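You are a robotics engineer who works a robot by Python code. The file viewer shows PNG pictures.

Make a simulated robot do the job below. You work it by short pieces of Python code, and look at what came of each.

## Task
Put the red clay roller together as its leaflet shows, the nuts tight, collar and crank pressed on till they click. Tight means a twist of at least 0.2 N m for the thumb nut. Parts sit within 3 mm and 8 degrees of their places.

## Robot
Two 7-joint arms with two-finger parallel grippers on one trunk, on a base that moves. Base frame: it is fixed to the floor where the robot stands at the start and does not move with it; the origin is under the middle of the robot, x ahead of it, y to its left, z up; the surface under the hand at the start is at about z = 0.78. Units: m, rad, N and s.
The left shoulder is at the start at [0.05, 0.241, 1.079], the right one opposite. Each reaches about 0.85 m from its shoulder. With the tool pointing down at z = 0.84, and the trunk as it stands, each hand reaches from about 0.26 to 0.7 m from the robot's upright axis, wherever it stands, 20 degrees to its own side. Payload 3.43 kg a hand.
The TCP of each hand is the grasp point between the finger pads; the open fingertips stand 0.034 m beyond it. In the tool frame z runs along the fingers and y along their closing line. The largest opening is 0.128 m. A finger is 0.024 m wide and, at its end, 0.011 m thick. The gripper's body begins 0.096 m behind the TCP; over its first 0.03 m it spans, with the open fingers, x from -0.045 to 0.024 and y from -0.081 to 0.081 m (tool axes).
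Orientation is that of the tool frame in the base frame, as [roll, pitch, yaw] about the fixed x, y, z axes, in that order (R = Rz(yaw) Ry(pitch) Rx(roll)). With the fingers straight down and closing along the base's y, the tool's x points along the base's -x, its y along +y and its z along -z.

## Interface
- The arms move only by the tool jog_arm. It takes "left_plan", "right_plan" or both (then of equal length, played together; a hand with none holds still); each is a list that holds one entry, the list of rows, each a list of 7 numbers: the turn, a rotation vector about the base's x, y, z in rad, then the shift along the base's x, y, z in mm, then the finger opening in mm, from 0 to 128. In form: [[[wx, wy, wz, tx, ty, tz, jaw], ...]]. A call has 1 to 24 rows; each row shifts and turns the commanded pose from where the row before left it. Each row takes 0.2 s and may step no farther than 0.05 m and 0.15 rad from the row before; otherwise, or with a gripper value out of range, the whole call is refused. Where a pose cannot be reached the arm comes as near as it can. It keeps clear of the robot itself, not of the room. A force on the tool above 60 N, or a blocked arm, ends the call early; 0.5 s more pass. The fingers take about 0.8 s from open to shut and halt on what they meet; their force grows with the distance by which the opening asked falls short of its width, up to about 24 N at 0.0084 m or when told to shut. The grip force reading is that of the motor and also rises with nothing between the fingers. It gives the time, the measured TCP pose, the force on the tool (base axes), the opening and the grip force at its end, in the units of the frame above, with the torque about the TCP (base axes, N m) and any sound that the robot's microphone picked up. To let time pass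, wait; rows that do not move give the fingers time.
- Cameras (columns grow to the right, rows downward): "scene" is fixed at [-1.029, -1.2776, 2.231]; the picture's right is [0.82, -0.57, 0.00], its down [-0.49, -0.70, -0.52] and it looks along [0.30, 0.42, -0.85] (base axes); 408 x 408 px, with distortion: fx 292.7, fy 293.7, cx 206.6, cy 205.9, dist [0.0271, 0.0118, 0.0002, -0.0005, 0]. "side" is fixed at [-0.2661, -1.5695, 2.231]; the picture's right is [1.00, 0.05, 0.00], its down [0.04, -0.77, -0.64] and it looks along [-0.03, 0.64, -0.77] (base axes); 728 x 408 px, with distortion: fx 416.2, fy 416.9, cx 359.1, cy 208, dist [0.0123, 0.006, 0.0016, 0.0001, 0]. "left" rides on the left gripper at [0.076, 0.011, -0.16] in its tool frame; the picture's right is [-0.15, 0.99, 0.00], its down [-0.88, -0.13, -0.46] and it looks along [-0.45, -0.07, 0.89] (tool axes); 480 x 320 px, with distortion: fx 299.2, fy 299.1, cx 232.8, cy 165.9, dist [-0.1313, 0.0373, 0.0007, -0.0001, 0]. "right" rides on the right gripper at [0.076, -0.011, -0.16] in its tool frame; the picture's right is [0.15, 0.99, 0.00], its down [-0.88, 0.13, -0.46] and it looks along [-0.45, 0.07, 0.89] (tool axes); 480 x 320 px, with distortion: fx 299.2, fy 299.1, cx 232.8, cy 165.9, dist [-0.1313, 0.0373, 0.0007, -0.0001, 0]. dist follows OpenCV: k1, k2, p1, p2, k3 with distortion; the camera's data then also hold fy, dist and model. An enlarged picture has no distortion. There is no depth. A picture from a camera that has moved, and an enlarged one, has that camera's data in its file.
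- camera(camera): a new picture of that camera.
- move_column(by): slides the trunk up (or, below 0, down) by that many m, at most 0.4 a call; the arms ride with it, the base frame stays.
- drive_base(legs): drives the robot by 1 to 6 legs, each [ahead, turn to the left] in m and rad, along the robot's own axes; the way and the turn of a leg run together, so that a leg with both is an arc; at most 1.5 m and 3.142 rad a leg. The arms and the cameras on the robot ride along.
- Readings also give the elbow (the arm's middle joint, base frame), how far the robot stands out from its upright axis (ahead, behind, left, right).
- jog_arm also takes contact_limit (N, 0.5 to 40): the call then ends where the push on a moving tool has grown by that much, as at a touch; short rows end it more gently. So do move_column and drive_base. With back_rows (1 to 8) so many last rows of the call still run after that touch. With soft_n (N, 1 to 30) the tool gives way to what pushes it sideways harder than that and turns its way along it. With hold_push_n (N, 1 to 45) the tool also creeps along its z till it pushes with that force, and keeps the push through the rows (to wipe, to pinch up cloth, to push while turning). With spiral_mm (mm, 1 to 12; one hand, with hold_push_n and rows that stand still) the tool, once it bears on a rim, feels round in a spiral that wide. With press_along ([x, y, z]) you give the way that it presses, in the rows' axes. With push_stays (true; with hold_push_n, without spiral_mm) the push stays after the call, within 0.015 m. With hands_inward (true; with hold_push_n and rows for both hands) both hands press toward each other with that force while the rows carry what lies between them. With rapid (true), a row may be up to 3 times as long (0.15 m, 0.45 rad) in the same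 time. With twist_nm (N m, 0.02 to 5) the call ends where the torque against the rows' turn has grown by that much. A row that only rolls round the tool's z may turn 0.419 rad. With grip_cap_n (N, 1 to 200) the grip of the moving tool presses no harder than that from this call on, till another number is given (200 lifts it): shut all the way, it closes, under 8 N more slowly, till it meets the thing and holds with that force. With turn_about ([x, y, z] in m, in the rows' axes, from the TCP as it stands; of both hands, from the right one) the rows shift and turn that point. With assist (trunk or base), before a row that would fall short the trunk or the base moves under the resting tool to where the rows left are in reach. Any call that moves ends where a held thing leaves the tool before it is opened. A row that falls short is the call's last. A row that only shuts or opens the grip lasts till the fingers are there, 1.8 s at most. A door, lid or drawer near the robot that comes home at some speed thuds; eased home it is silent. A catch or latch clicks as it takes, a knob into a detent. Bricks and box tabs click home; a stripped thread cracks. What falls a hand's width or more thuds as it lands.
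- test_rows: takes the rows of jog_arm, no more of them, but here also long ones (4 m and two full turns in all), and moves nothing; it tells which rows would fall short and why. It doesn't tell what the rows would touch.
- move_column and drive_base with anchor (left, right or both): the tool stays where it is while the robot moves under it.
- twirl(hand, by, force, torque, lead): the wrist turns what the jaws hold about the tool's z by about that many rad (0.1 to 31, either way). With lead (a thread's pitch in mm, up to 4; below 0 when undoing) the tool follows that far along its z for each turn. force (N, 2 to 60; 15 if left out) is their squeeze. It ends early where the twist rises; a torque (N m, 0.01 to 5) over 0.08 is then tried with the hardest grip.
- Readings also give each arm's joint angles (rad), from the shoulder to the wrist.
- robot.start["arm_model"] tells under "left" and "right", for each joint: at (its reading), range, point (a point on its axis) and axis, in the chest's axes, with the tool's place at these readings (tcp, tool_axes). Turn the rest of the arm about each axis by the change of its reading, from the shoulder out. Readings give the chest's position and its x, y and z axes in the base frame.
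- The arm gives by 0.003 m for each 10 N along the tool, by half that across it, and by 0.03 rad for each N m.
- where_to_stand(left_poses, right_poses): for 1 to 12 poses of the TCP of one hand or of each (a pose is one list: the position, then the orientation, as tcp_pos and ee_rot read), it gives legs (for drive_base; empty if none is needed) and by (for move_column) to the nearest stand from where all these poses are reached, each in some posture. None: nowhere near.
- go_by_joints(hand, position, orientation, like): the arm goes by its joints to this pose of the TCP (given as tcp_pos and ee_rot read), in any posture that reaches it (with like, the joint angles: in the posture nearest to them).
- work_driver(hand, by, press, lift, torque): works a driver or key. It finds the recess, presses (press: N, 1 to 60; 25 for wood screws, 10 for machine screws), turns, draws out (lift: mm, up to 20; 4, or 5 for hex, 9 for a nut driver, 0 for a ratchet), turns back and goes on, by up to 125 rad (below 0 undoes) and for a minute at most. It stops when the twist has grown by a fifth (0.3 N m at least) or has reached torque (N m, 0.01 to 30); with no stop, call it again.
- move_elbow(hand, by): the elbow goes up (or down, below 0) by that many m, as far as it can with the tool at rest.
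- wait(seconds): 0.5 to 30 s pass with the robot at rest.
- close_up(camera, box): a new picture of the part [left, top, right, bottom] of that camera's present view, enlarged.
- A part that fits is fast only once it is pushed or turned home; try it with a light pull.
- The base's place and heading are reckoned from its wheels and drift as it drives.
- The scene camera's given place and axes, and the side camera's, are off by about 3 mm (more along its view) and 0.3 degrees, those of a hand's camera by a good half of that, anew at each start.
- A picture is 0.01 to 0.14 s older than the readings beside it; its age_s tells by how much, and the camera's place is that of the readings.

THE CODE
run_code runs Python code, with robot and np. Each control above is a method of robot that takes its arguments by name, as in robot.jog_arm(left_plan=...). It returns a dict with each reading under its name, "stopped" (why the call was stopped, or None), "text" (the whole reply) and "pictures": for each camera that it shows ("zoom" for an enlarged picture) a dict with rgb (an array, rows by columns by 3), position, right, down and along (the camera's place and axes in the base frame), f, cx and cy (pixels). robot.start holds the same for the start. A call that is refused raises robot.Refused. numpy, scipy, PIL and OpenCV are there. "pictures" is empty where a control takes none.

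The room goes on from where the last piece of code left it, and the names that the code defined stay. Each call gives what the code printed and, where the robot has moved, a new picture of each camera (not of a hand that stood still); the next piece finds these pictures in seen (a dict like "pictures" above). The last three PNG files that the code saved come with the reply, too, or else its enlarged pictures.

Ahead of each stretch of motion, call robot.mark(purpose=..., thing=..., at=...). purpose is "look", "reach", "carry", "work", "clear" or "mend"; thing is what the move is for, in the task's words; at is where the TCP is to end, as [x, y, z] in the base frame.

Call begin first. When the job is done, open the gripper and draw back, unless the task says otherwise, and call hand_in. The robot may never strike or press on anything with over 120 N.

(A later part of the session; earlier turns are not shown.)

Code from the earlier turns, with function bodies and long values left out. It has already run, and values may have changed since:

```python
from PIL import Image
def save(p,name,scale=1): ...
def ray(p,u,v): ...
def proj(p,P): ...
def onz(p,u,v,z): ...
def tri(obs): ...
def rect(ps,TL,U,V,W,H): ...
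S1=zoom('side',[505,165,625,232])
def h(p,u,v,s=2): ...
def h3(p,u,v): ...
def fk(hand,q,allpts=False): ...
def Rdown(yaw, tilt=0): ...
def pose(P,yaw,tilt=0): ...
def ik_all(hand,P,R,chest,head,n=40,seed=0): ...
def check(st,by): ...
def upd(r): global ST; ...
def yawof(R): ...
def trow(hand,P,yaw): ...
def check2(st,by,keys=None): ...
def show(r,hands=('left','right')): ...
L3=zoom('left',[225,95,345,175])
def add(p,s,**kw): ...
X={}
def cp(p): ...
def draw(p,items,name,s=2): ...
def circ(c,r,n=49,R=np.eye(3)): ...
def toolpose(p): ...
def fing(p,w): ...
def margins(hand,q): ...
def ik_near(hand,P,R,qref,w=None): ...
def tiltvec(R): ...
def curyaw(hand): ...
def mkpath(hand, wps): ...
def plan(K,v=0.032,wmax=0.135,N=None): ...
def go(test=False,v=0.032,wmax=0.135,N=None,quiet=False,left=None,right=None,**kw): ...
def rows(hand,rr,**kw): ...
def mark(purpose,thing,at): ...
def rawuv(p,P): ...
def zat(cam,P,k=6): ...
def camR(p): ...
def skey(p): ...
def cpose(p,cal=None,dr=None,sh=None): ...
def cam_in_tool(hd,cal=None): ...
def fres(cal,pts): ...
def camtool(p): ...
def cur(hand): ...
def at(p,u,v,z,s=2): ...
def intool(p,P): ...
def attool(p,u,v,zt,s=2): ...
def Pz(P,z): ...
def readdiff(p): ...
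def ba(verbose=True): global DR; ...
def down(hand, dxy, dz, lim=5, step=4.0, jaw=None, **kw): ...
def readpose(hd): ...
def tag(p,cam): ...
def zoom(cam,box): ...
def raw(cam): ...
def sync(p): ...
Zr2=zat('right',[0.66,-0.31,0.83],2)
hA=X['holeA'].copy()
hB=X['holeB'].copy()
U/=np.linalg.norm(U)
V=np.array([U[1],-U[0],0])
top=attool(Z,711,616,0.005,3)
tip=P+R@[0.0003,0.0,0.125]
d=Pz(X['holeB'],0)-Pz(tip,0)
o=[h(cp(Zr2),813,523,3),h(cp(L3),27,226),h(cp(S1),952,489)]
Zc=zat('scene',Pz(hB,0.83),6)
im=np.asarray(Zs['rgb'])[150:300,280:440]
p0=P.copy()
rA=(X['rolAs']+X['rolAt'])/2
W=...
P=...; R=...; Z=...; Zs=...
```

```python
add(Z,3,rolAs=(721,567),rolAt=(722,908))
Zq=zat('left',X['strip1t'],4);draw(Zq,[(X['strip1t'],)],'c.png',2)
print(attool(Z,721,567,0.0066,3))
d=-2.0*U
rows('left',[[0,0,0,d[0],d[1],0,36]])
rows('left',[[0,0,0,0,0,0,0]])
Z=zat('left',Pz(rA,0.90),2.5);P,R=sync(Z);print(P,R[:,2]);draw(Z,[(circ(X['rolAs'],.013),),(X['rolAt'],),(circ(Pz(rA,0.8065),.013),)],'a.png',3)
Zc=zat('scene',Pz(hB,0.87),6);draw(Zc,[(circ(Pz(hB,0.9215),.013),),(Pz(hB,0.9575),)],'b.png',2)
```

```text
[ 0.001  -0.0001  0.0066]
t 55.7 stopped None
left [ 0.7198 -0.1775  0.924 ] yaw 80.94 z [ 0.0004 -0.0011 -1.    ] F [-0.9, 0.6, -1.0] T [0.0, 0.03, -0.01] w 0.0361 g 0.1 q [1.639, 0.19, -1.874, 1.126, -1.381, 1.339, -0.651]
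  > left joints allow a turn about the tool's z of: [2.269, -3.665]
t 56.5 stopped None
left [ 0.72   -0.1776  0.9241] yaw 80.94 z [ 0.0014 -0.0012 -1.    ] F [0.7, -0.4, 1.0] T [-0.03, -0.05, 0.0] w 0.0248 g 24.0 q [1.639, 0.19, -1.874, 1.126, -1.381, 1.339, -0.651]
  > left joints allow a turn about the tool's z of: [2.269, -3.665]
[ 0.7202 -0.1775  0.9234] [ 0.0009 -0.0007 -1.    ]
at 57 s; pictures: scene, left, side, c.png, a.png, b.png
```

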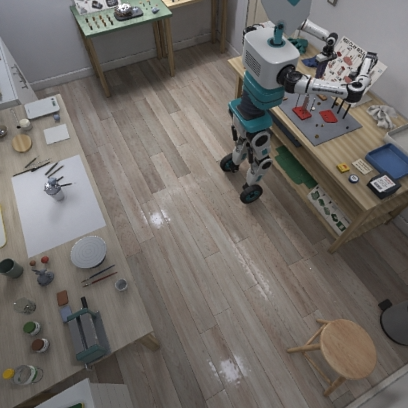

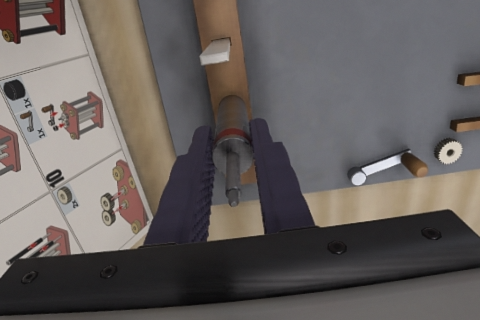

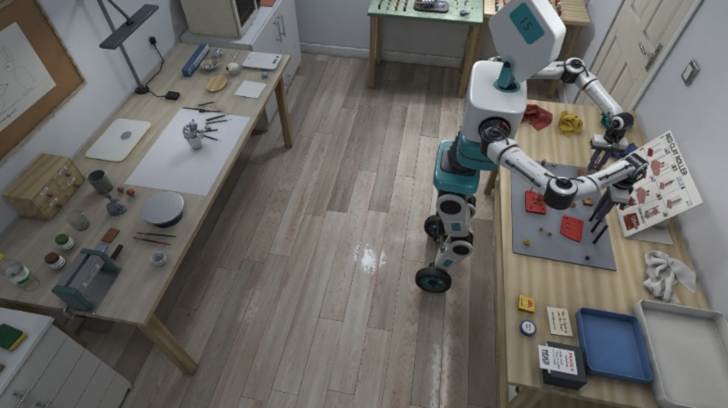

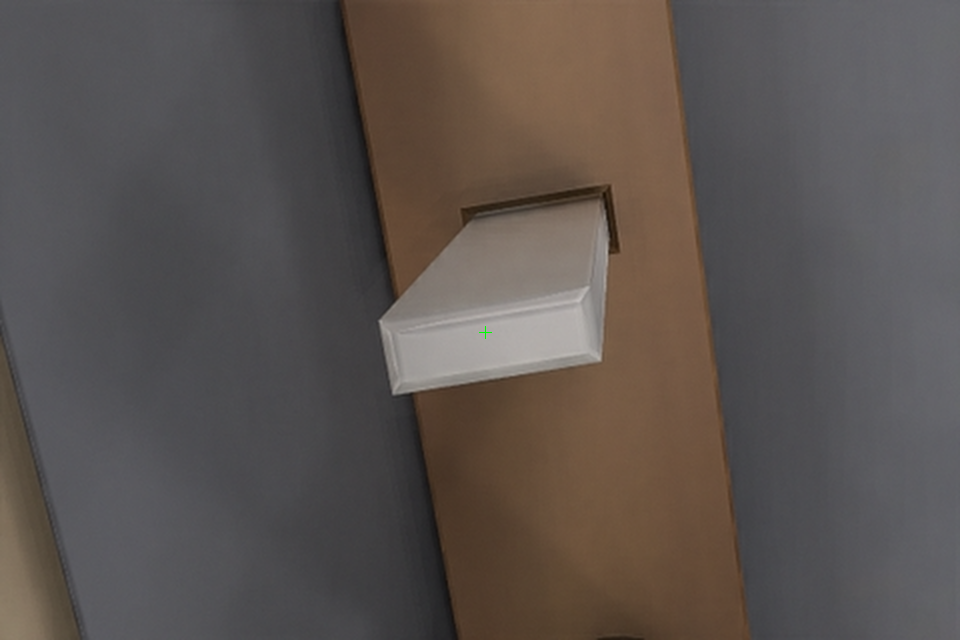

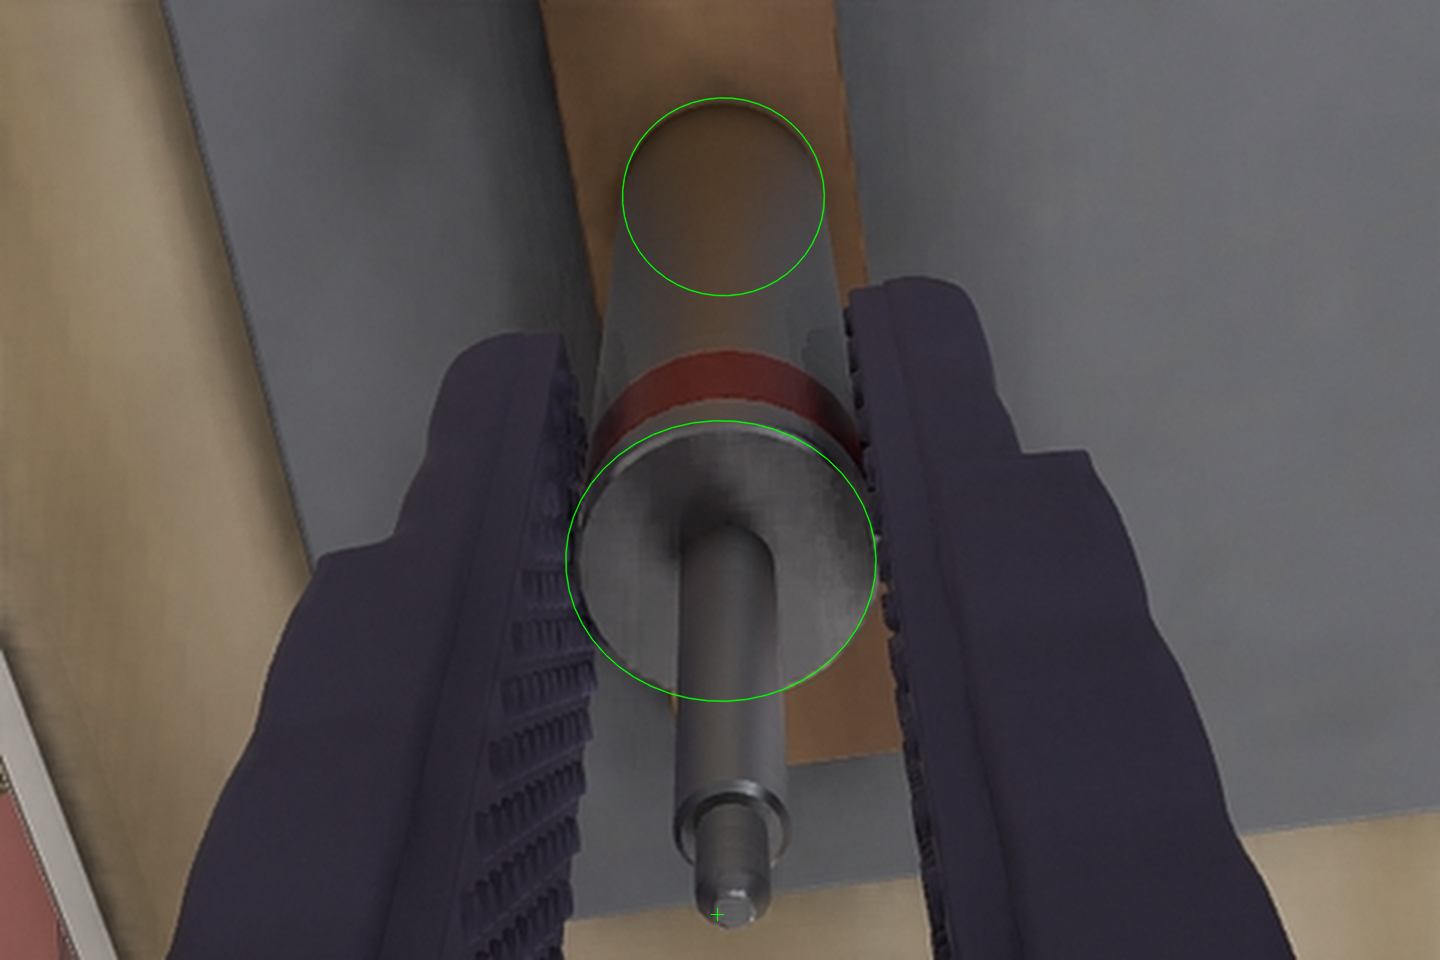

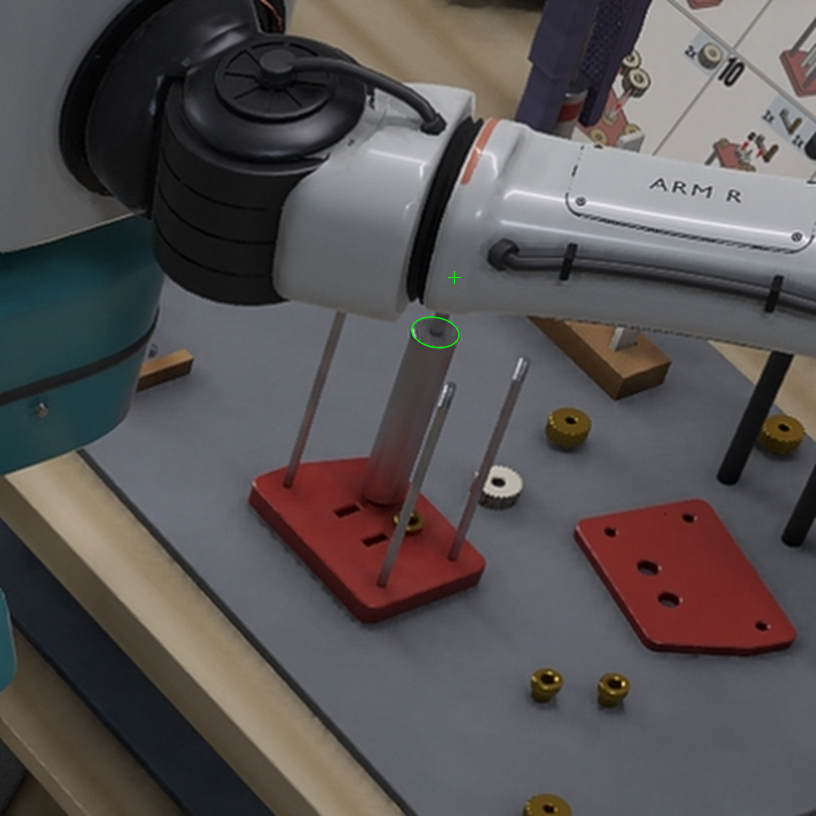

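```python
add(Zq,2,strip1t=(491,343))
p0=cur('left')[0];top=attool(Z,728,566,0.0066,3);print(top,attool(Z,734,909,0.0066-0.0508,3))
tg=Pz(hA,0.95)-Rdown(81)@np.array([top[0],0,0])
mark('carry','roller with the red band',Pz(tg,0.928))
W=dict(left=[(Pz(p0,0.945),81,0),(Pz(p0-0.008*V,0.964),81),(Pz(p0-0.07*V-0.012*U,0.97),81),(Pz(tg+0.10*V+0.015*U,0.968),81),(Pz(tg+0.045*V-0.006*U,0.962),81),(Pz(tg+0.01*V-0.005*U,0.955),81),(tg-0.002*U,81)])
if go(test=True,v=0.025,**W):
    go(v=0.025,**W)
    Z=zat('left',Pz(hA,0.85),2.5);P,R=sync(Z);print(P,R[:,2]);draw(Z,[(circ(Pz(hA,0.811),.0085),),(circ(P+R@[top[0],0,0.0066],.013),(0,255,255)),(circ(P+R@[top[0],0,0.117],.013),(0,255,255)),(X['rod2t'],),(X['gear1'],),(X['slotA'],)],'a.png',3)
```

```text
[-0.0015  0.0002  0.0066] [-0.0015  0.0005 -0.0442]
17 rows: every row is in reach
t 60.2 stopped None
left [ 0.4832 -0.3321  0.9517] yaw 81.05 z [ 0.0014 -0.0012 -1.    ] F [0.7, 0.6, -2.5] T [-0.01, -0.01, 0.01] w 0.0248 g 23.5 q [1.777, -0.195, -1.822, 1.489, -1.34, 1.302, 0.075]
  > left joints allow a turn about the tool's z of: [2.967, -2.793]
[ 0.4833 -0.332   0.9513] [ 0.0014 -0.0013 -1.    ]
at 60 s; pictures: scene, left, side, a.png
```

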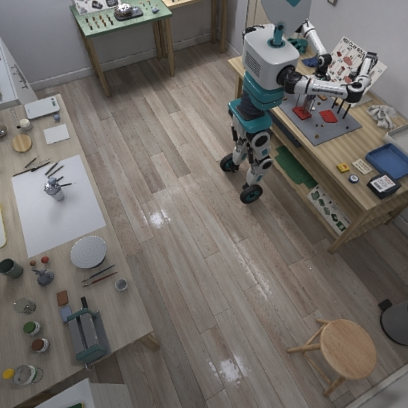

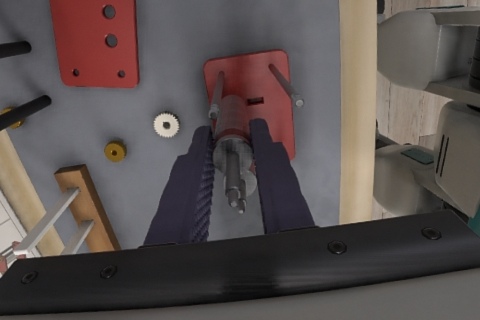

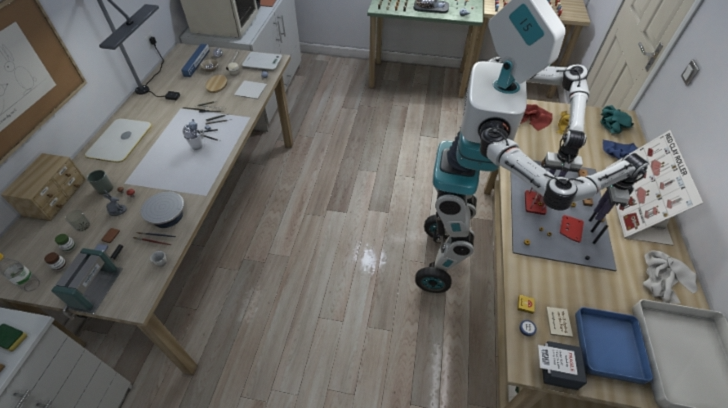

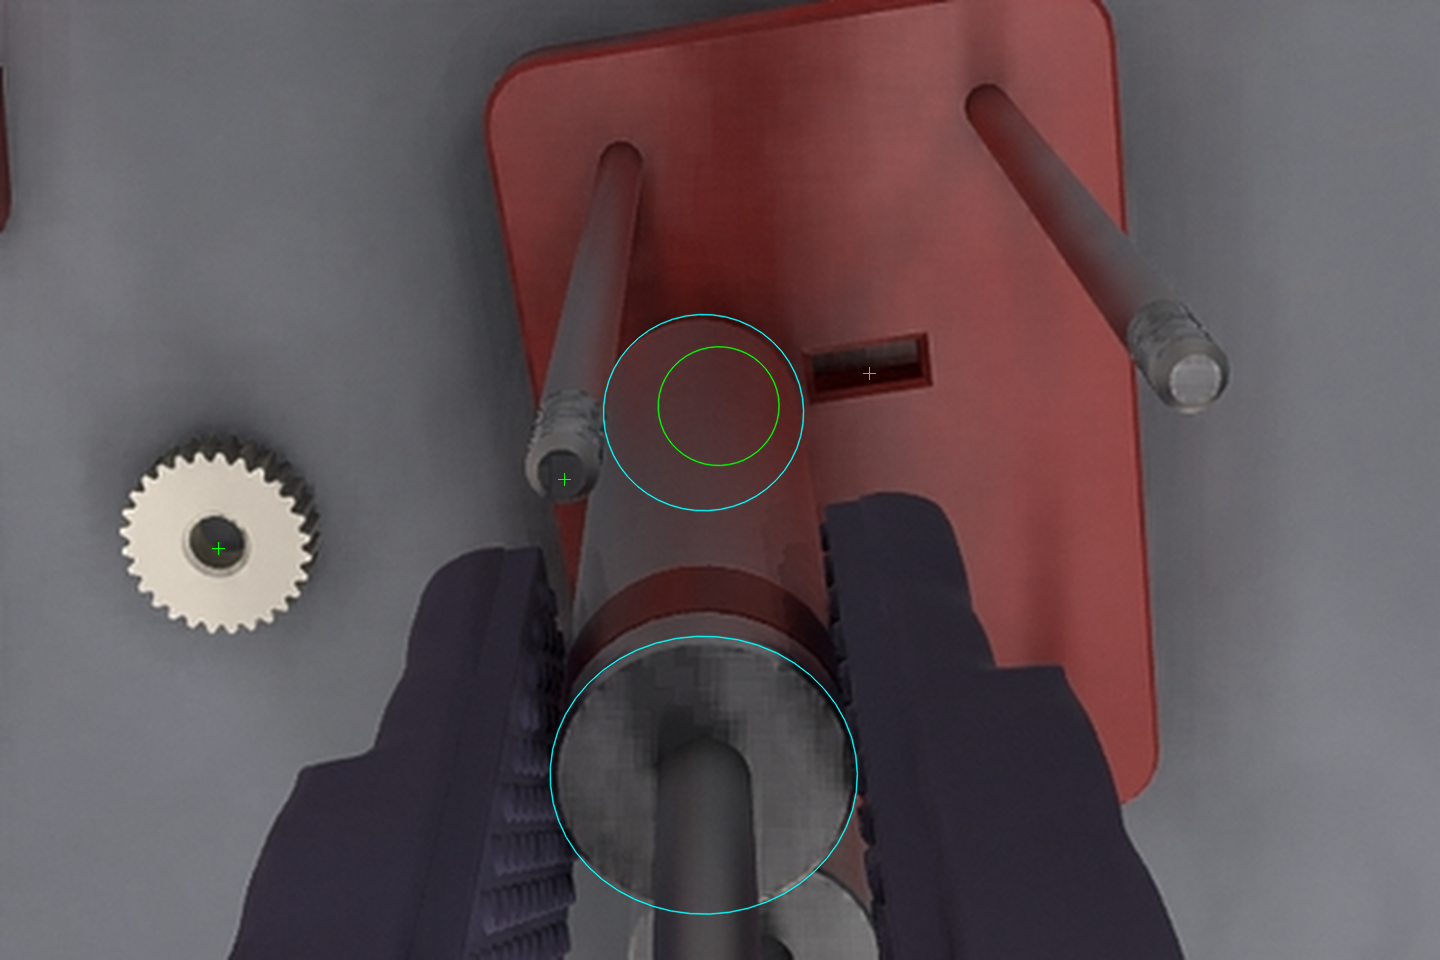

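```python
add(Z,3,slotA=(867.5,368.5),rod2t=(562,475),gear1=(216,545),rod1t=(1195,379))
D=ba(['holeA','holeB','slotA','slotB']);P,R=sync(Z);hA=X['holeA'].copy();hB=X['holeB'].copy()
tipT=np.array([-0.0017,0.0,0.129]);tip=P+R@tipT;d=(Pz(hA,0)-Pz(tip,0))*1000;print(tip,d)
rows('left',[[0,0,0,d[0]/2,d[1]/2,-2,0],[0,0,0,d[0]/2,d[1]/2,-2,0]])
Z=zat('left',Pz(hA,0.85),2.5);P,R=sync(Z);print(P,R[:,2],(Pz(hA,0)-Pz(P+R@tipT,0))*1000);draw(Z,[(circ(Pz(hA,0.811),.0085),),(circ(P+R@[top[0],0,0.117],.013),(0,255,255)),(X['rod2t'],),(X['rod1t'],),(X['gear1'],),(X['slotA'],)],'a.png',3)
```

```text
holeA [ 0.4834 -0.3248  0.8049] sd [0.3 0.3 0.9] worst ('le0', [-0.01, 0.44])
holeB [ 0.4879 -0.2974  0.8047] sd [0.2 0.3 0.8] worst ('le0', [0.29, 0.61])
slotA [ 0.4619 -0.3213  0.8048] sd [0.2 0.3 1. ] worst ('le7', [-0.25, -0.17])
slotB [ 0.4663 -0.2941  0.8049] sd [0.2 0.3 0.9] worst ('ri0', [-0.13, 0.16])
left [ 0.4403 -0.8355  0.1206 -1.106   0.2626  1.071 ] sd [0.2 0.4 0.7 1.  1.  0.8]
right [-0.5045  0.8135  1.3884  0.0892 -0.6257  0.0116] sd [0.2 0.3 0.7 1.  1.  0.7]
rms 0.5146763370833605 cost 69.64983851038346
[ 0.4837 -0.33    0.8224] [-0.2556  5.2042  0.    ]
t 60.9 stopped None
left [ 0.4815 -0.3255  0.9465] yaw 80.94 z [ 0.0004 -0.0011 -1.    ] F [-0.1, -0.1, -1.3] T [-0.01, 0.03, -0.01] w 0.0248 g 23.9 q [1.77, -0.183, -1.833, 1.513, -1.351, 1.288, 0.084]
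  > left joints allow a turn about the tool's z of: [2.967, -2.967]
[ 0.4822 -0.3256  0.9467] [ 0.0006 -0.0015 -1.    ] [ 0.9116 -0.7234  0.    ]
at 61 s; pictures: scene, left, side, a.png
```

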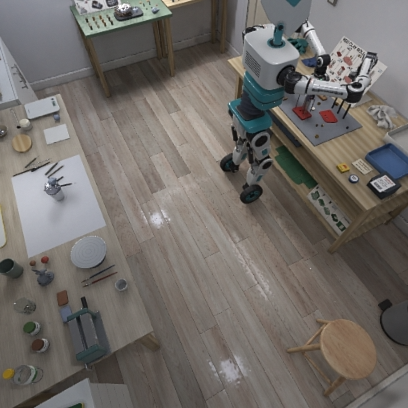

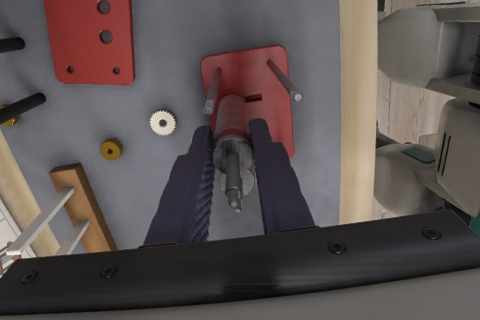

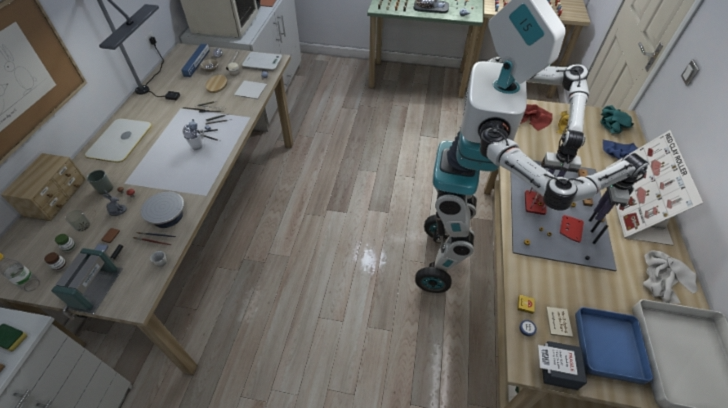

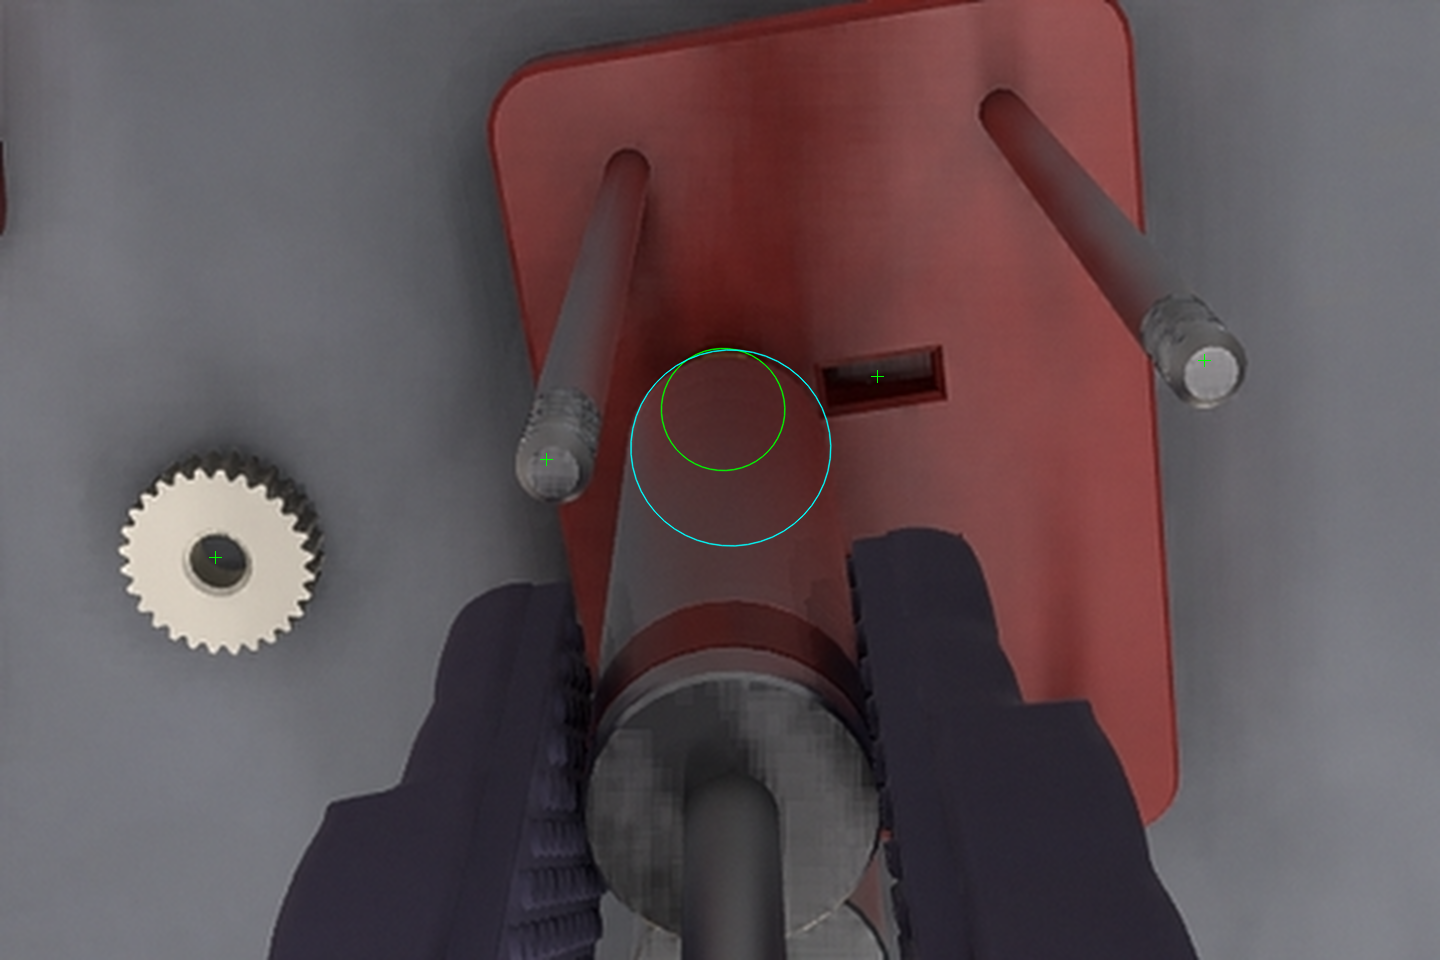

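```python
add(Z,3,slotA=(881,381),rod2t=(552,467),gear1=(219,564),rod1t=(1211,373))
D=ba([]);P,R=sync(Z);d=Pz(X['holeA'],0)-Pz(P+R@tipT,0);print(P,d)
down('left',d,P[2]-0.9245,lim=4,step=3)
```

```text
left [ 0.4301 -0.8183  0.0571 -0.9691  0.2824  1.076 ] sd [0.2 0.4 0.7 1.  1.  0.8]
right [-0.5165  0.8337  1.3209  0.18   -0.5609  0.0679] sd [0.2 0.3 0.7 1.  1.  0.7]
rms 0.5179670205780473 cost 73.17417817845005
[ 0.4824 -0.3262  0.9465] [0.0006 0.0001 0.    ]
t 62.4 stopped stopped in row 5 (left hand): the force on the tool changed by as much as was asked; the commanded pose now lies on the row's line, as far along as the tool got
left [ 0.4826 -0.3252  0.9374] yaw 80.94 z [ 0.0004 -0.0011 -1.    ] F [0.2, 1.0, -2.1] T [-0.03, 0.01, 0.01] w 0.0248 g 24.7 q [1.756, -0.182, -1.847, 1.515, -1.363, 1.276, 0.086]
  > left joints allow a turn about the tool's z of: [2.967, -2.967]
  > stopped in row 5 (left hand): the force on the tool changed by as much as was asked; the commanded pose now lies on the row's line, as far along as the tool got
cam pose [ 0.4829 -0.325   0.9375]
at 62 s; pictures: scene, left, side
```

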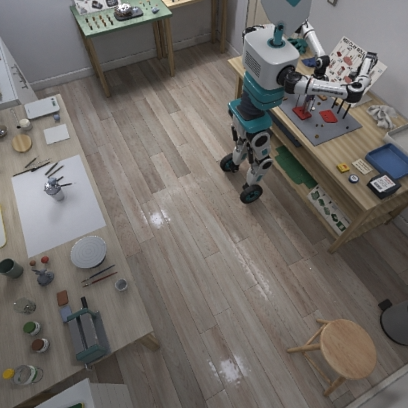

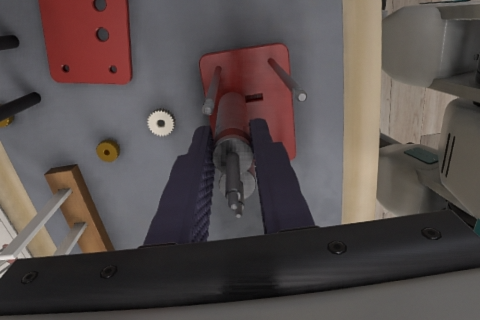

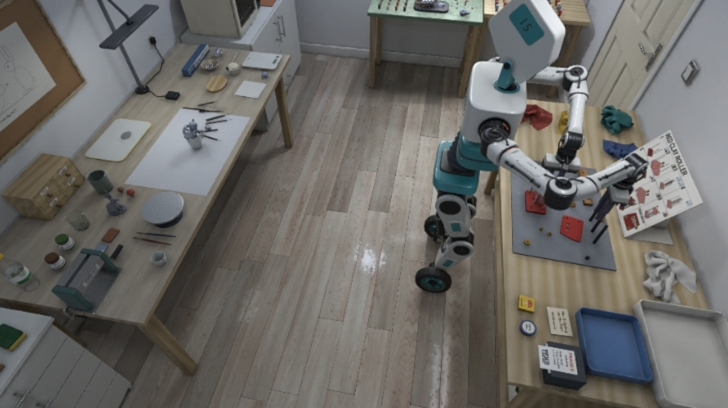

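```python
Z=zat('left',Pz(hA,0.85),2.5);P,R=sync(Z);print(P,R[:,2],(Pz(hA,0)-Pz(P+R@tipT,0))*1000);draw(Z,[(X['rod2t'],),(X['rod1t'],),(X['gear1'],),(X['slotA'],)],'a.png',3)
Z6=zat('left',P+R@[0.006,0,0.117],6);draw(Z6,[(circ(P+R@[tipT[0],0,0.117],.0128),(0,255,255))],'b.png',2)
```

```text
[ 0.4829 -0.325   0.9375] [ 0.0002 -0.0009 -1.    ] [ 0.2002 -1.3755  0.    ]
at 62 s; pictures: a.png, b.png
```

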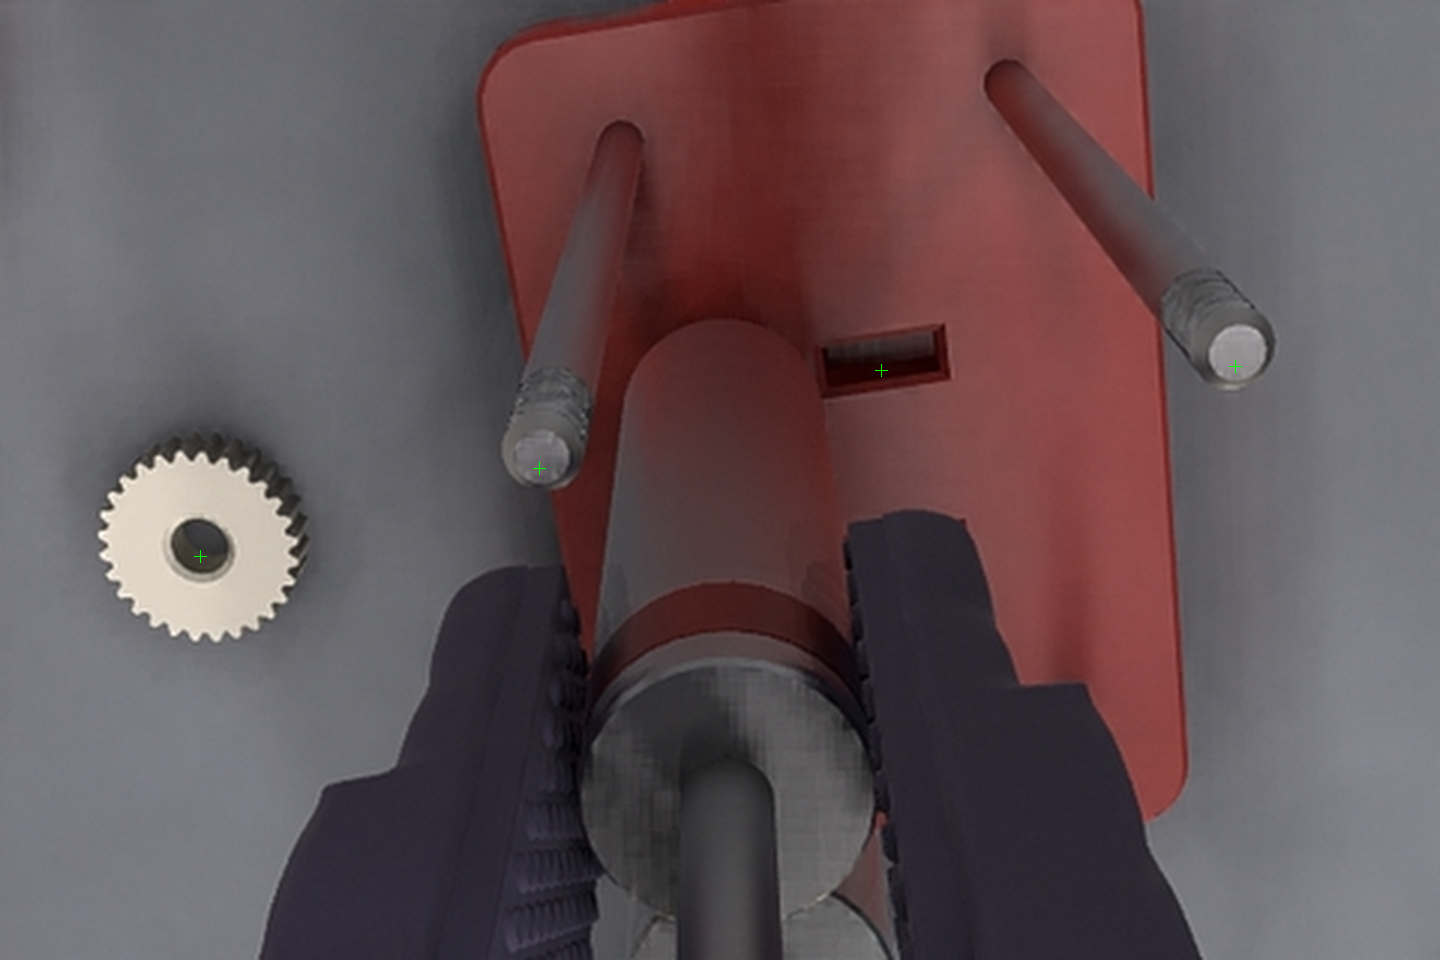

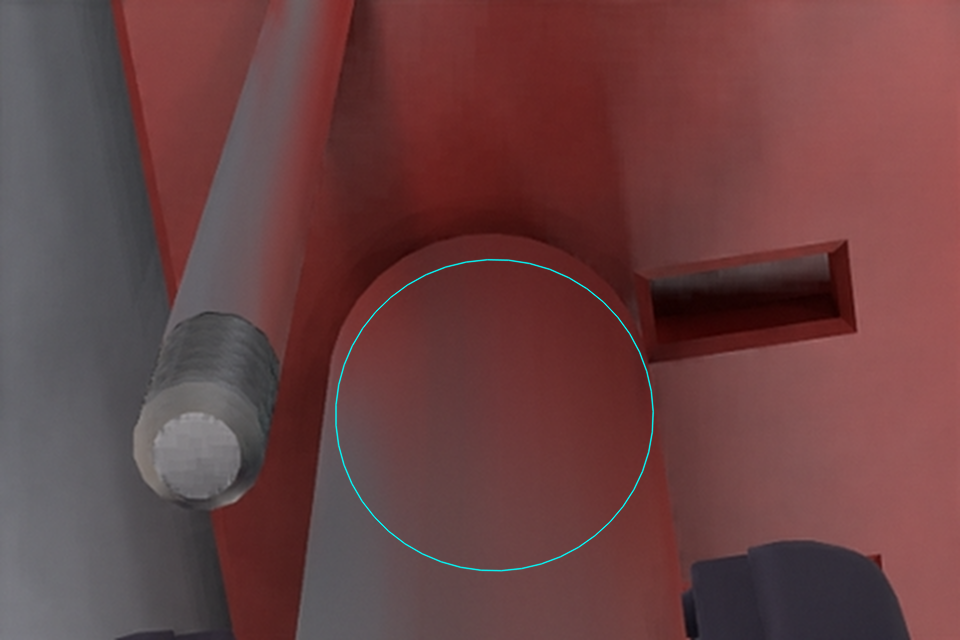

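```python
add(Z,3,slotA=(884,361),rod2t=(541,457),gear1=(199,548),rod1t=(1238,353))
D=ba([]);P,R=sync(Z);d=Pz(X['holeA'],0)-Pz(P+R@[-0.0015,0,0.02],0);print(P,d)
d=d*1000
rr=[[0,0,0,d[0]/2,d[1]/2,-1,0]]*2+[[0,0,0,0,0,-2.8,0]]*4
rows('left',rr,contact_limit=7)
Z=zat('left',Pz(hA,0.85),2.5);P,R=sync(Z);print(P,R[:,2],(Pz(hA,0)-Pz(P+R@tipT,0))*1000);draw(Z,[(X['rod2t'],),(X['rod1t'],),(X['gear1'],),(X['slotA'],),(circ(Pz(hA,0.811),.0128),)],'a.png',3)
```

```text
left [ 0.4336 -0.8534  0.1254 -1.1768  0.2635  1.0037] sd [0.2 0.4 0.7 1.  1.  0.8]
right [-0.5084  0.8344  1.3711  0.1995 -0.5971  0.0443] sd [0.2 0.3 0.7 1.  1.  0.7]
rms 0.5190261581819912 cost 75.98852187865435
[ 0.4833 -0.3243  0.9376] [-0.0002 -0.002   0.    ]
t 63.9 stopped None
left [ 0.4836 -0.3256  0.9278] yaw 80.88 z [ 0.0024  0.0047 -1.    ] F [0.4, 1.2, 4.6] T [0.2, 0.03, -0.01] w 0.0248 g 24.1 q [1.738, -0.195, -1.864, 1.499, -1.375, 1.269, 0.084]
  > left joints allow a turn about the tool's z of: [2.967, -2.967]
[ 0.4844 -0.326   0.928 ] [ 0.0037  0.0054 -1.    ] [-1.7394 -1.1559  0.    ]
at 64 s; pictures: scene, left, side, a.png
```

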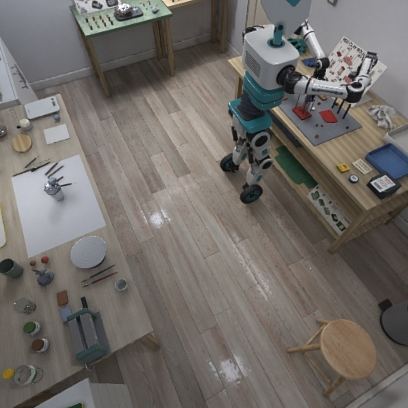

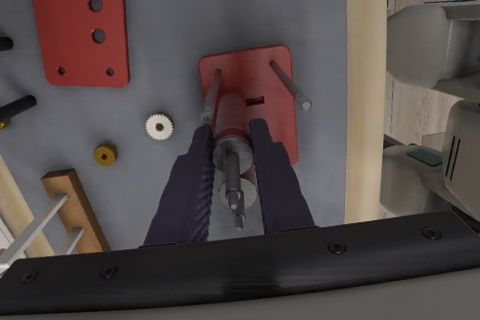

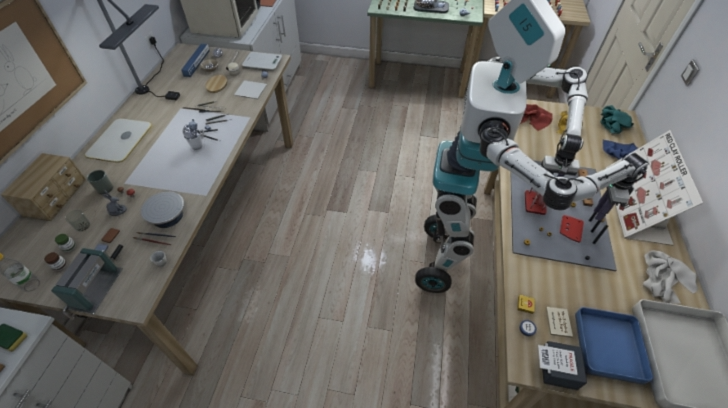

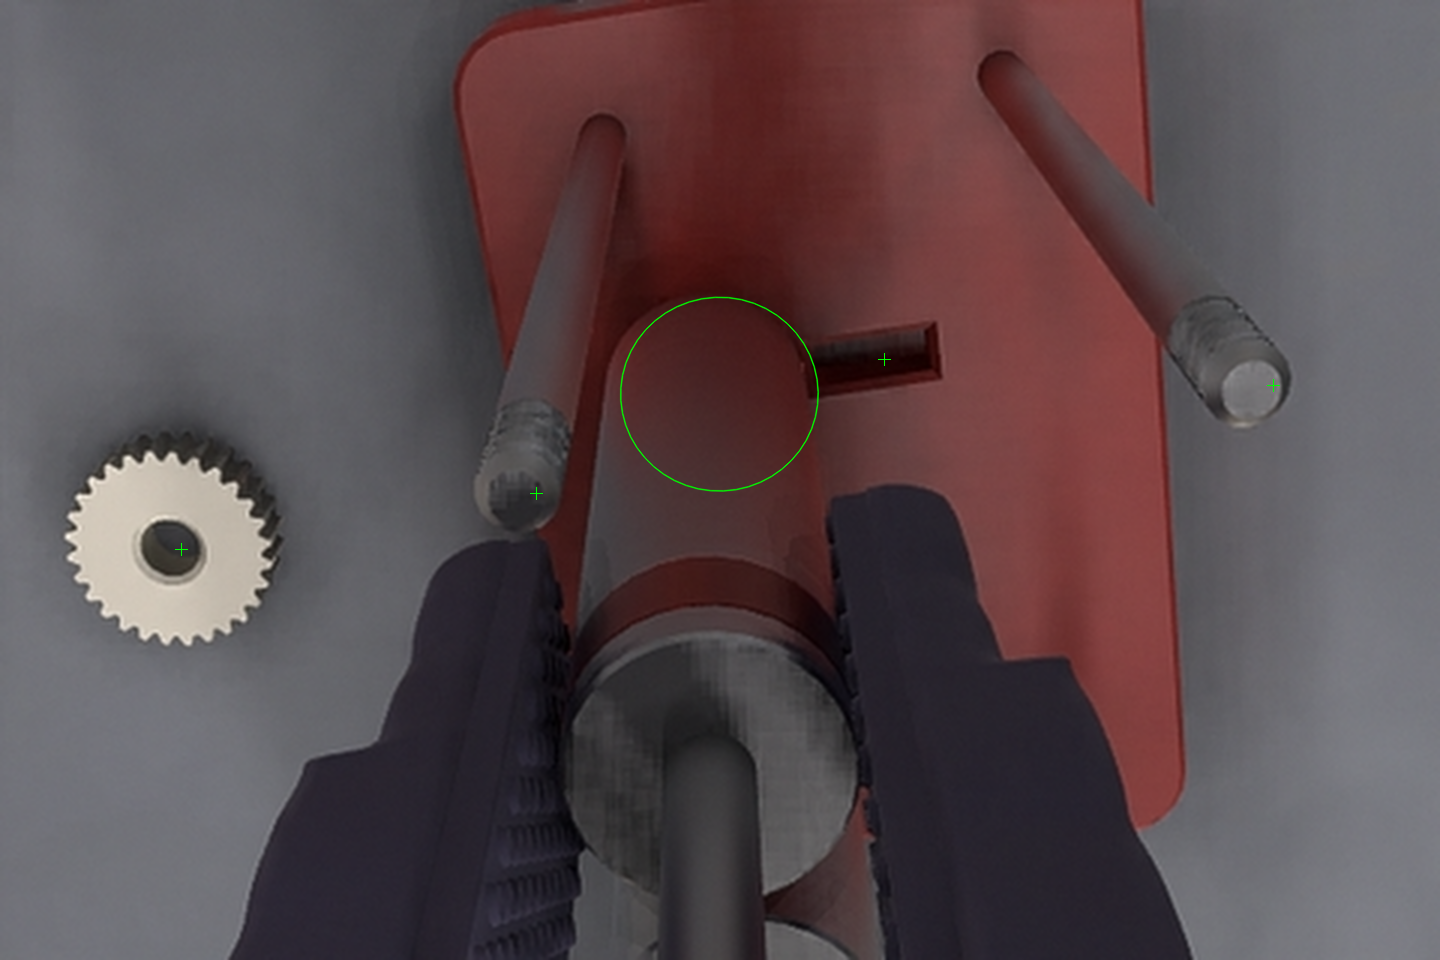

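```python
add(Z,3,slotA=(873,360),rod2t=(518,498),gear1=(170,551),rod1t=(1251,389))
D=ba(['strip1t','strip2t','slotA','slotB','rod1t','rod2t','rod3t']);P,R=sync(Z)
def ang(d): return np.degrees(np.arctan2(d[1],d[0]))
c=[at(Zq,u,v,0.9175) for u,v in[(378,320),(587,288),(602,360),(392,394)]];print('strip1',ang(c[0]-c[1]),ang(c[3]-c[2]),np.linalg.norm(c[0]-c[1]),np.linalg.norm(c[1]-c[2]))
c=[at(L3,u,v,0.9175) for u,v in[(142,471),(171,468),(181,538),(153,541)]];print('strip2',ang(c[3]-c[0]),ang(c[2]-c[1]),np.linalg.norm(c[0]-c[3]),np.linalg.norm(c[0]-c[1]))
print('rods',ang(X['rod2t']-X['rod1t']),ang(X['rod3t']-X['rod1t'])-90,'slots',ang(X['holeA']-X['slotA']),ang(X['slotB']-X['slotA'])-90)
p0=P.copy()
mark('clear','roller with the red band',[0.47,-0.045,1.12])
rows('left',[[0,0,0,0,0,2,40]]);sync(raw('left'))
W=dict(left=[(Pz(p0,0.98),81,42),(Pz(p0+0.003*U,1.025),80),(Pz(p0+0.08*U,1.08),55),([0.47,-0.045,1.12],-28,42)])
if go(test=True,**W):
    go(**W)
    Zo=zat('left',Pz(hB,0.89),2.5);draw(Zo,[(Pz(hA,0.9723),),(Pz(hB,0.9578),),(X['rod1t'],),(X['rod2t'],),(X['rod3t'],),(X['slotB'],),(X['slotA'],)],'a.png',3)
```

```text
rod2t [ 0.4862 -0.3588  0.9444] sd [0.2 0.2 0.8] worst ('si0', [0.41, -0.48])
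rod3t [ 0.4515 -0.2584  0.9437] sd [0.3 0.4 0.9] worst ('si0', [-0.78, -0.62])
strip1t [ 0.7119 -0.2349  0.9182] sd [0.3 0.3 0.9] worst ('sc0', [0.54, 0.13])
strip2t [ 0.7043 -0.2844  0.9182] sd [0.4 0.3 0.9] worst ('sc0', [-0.05, 0.21])
rod1t [ 0.4368 -0.351   0.9443] sd [0.2 0.3 0.8] worst ('sc0', [0.81, -0.81])
slotA [ 0.4619 -0.3214  0.8048] sd [0.2 0.3 1. ] worst ('le7', [-0.31, -0.22])
slotB [ 0.4663 -0.2941  0.8048] sd [0.2 0.3 0.9] worst ('ri0', [-0.13, 0.16])
left [ 0.4429 -0.8666  0.127  -1.2487  0.2614  1.0521] sd [0.2 0.3 0.7 1.  1.  0.8]
right [-0.5125  0.8429  1.3826  0.216  -0.5956  0.0593] sd [0.2 0.3 0.7 1.  1.  0.7]
rms 0.5287950161655921 cost 80.99016788582799
strip1 -9.382435298577944 -8.803891537593818 0.014803742316277207 0.004838145476994766
strip2 -9.440086848430608 -9.844478059811797 0.015301881837711197 0.005627605542561694
rods -8.926878356309372 -8.996361725411148 slots -9.082537559793707 -9.292454988297834
t 64.7 stopped None
left [ 0.4824 -0.3282  0.9267] yaw 80.88 z [ 0.0004 -0.0011 -1.    ] F [-0.9, 0.3, -0.3] T [-0.01, -0.01, -0.02] w 0.04 g 0.0 q [1.737, -0.194, -1.864, 1.501, -1.379, 1.262, 0.086]
  > left joints allow a turn about the tool's z of: [2.967, -2.967]
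19 rows: every row is in reach
t 69.0 stopped None
left [ 0.4686 -0.0416  1.1194] yaw -28.05 z [ 0.0033 -0.0024 -1.    ] F [0.3, -0.2, 0.3] T [0.0, 0.0, 0.01] w 0.0418 g 0.1 q [1.829, 0.763, -1.239, 2.281, -1.087, 1.817, -1.847]
  > left joints allow a turn about the tool's z of: [1.222, -5.411]
at 69 s; pictures: scene, left, side, a.png
```

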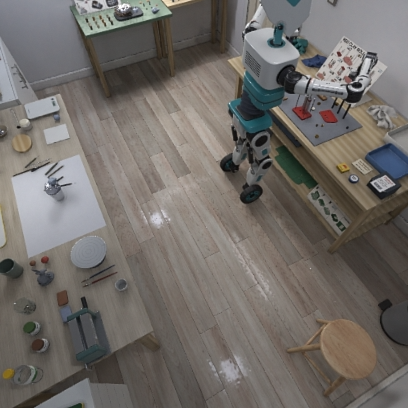

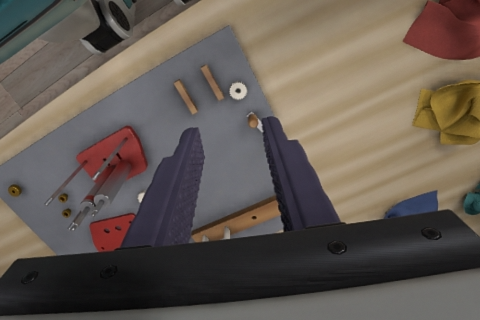

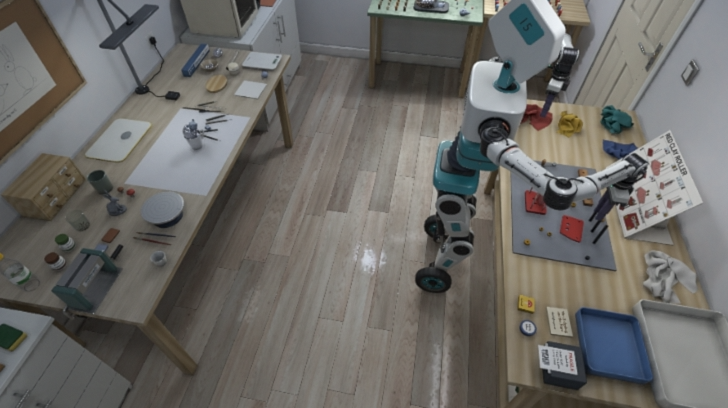

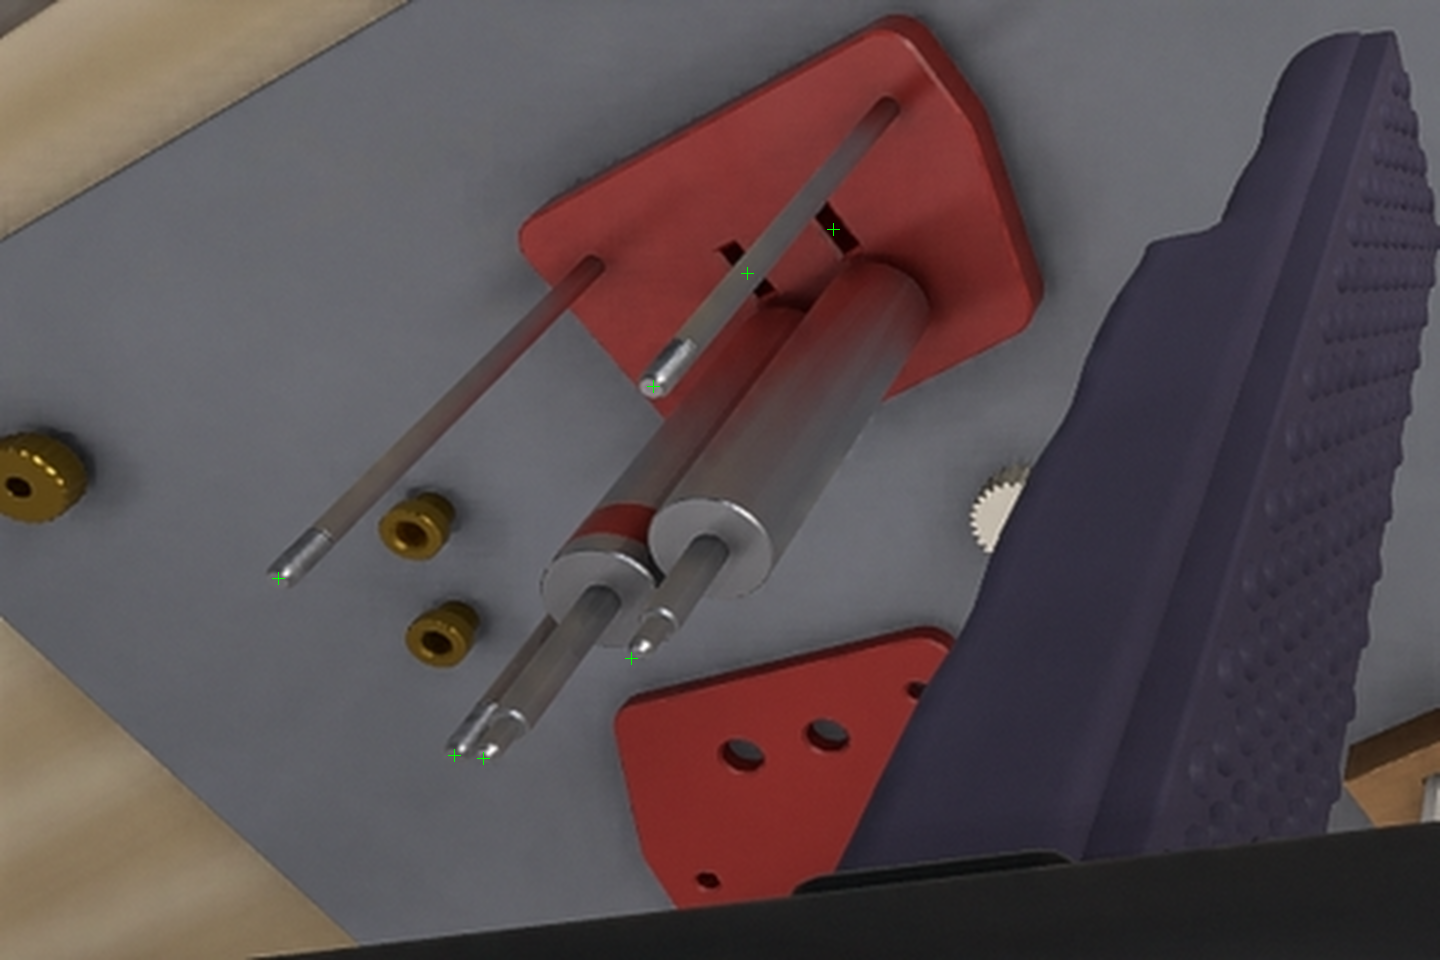

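```python
add(Zo,3,rod3t=(650,387),rod1t=(278,578),bush3=(408,532),bush4=(435,642),tpB=(742,754),tpA=(827,735),tp3=(707,881),nut1=(17,486))
U=np.array([np.cos(np.radians(81)),np.sin(np.radians(81)),0]);V=np.array([U[1],-U[0],0])
sync(raw('right'));s=X['strip2t'];g=s-0.007*V
mark('reach','first white strip',Pz(g,0.93))
W=dict(right=[(Pz(g-0.05*U-0.01*V,1.005),-9,24),(Pz(g-0.003*U,0.975),-9),(Pz(g,0.93),-9,22)])
if go(test=True,**W):
    go(**W)
    Z=zat('right',Pz(s,0.87),2.5);P,R=sync(Z);print(P,R[:,2],intool(Z,s));draw(Z,[(s,),(Pz(s,0.8065),),(X['strip1t'],)],'a.png',3)
```

```text
12 rows: every row is in reach
t 72.1 stopped None
right [ 0.698  -0.2838  0.931 ] yaw -9.03 z [ 0.0014  0.0024 -1.    ] F [0.4, 0.1, 0.1] T [-0.01, -0.03, -0.02] w 0.0232 g 0.1 q [1.559, 0.18, -1.688, 1.122, 1.613, -1.454, 0.927]
  > right joints allow a turn about the tool's z of: [2.094, -3.84]
[ 0.6976 -0.2847  0.9309] [ 0.0019  0.002  -1.    ] [-0.0066  0.0013  0.0127]
at 72 s; pictures: scene, right, side, a.png
```

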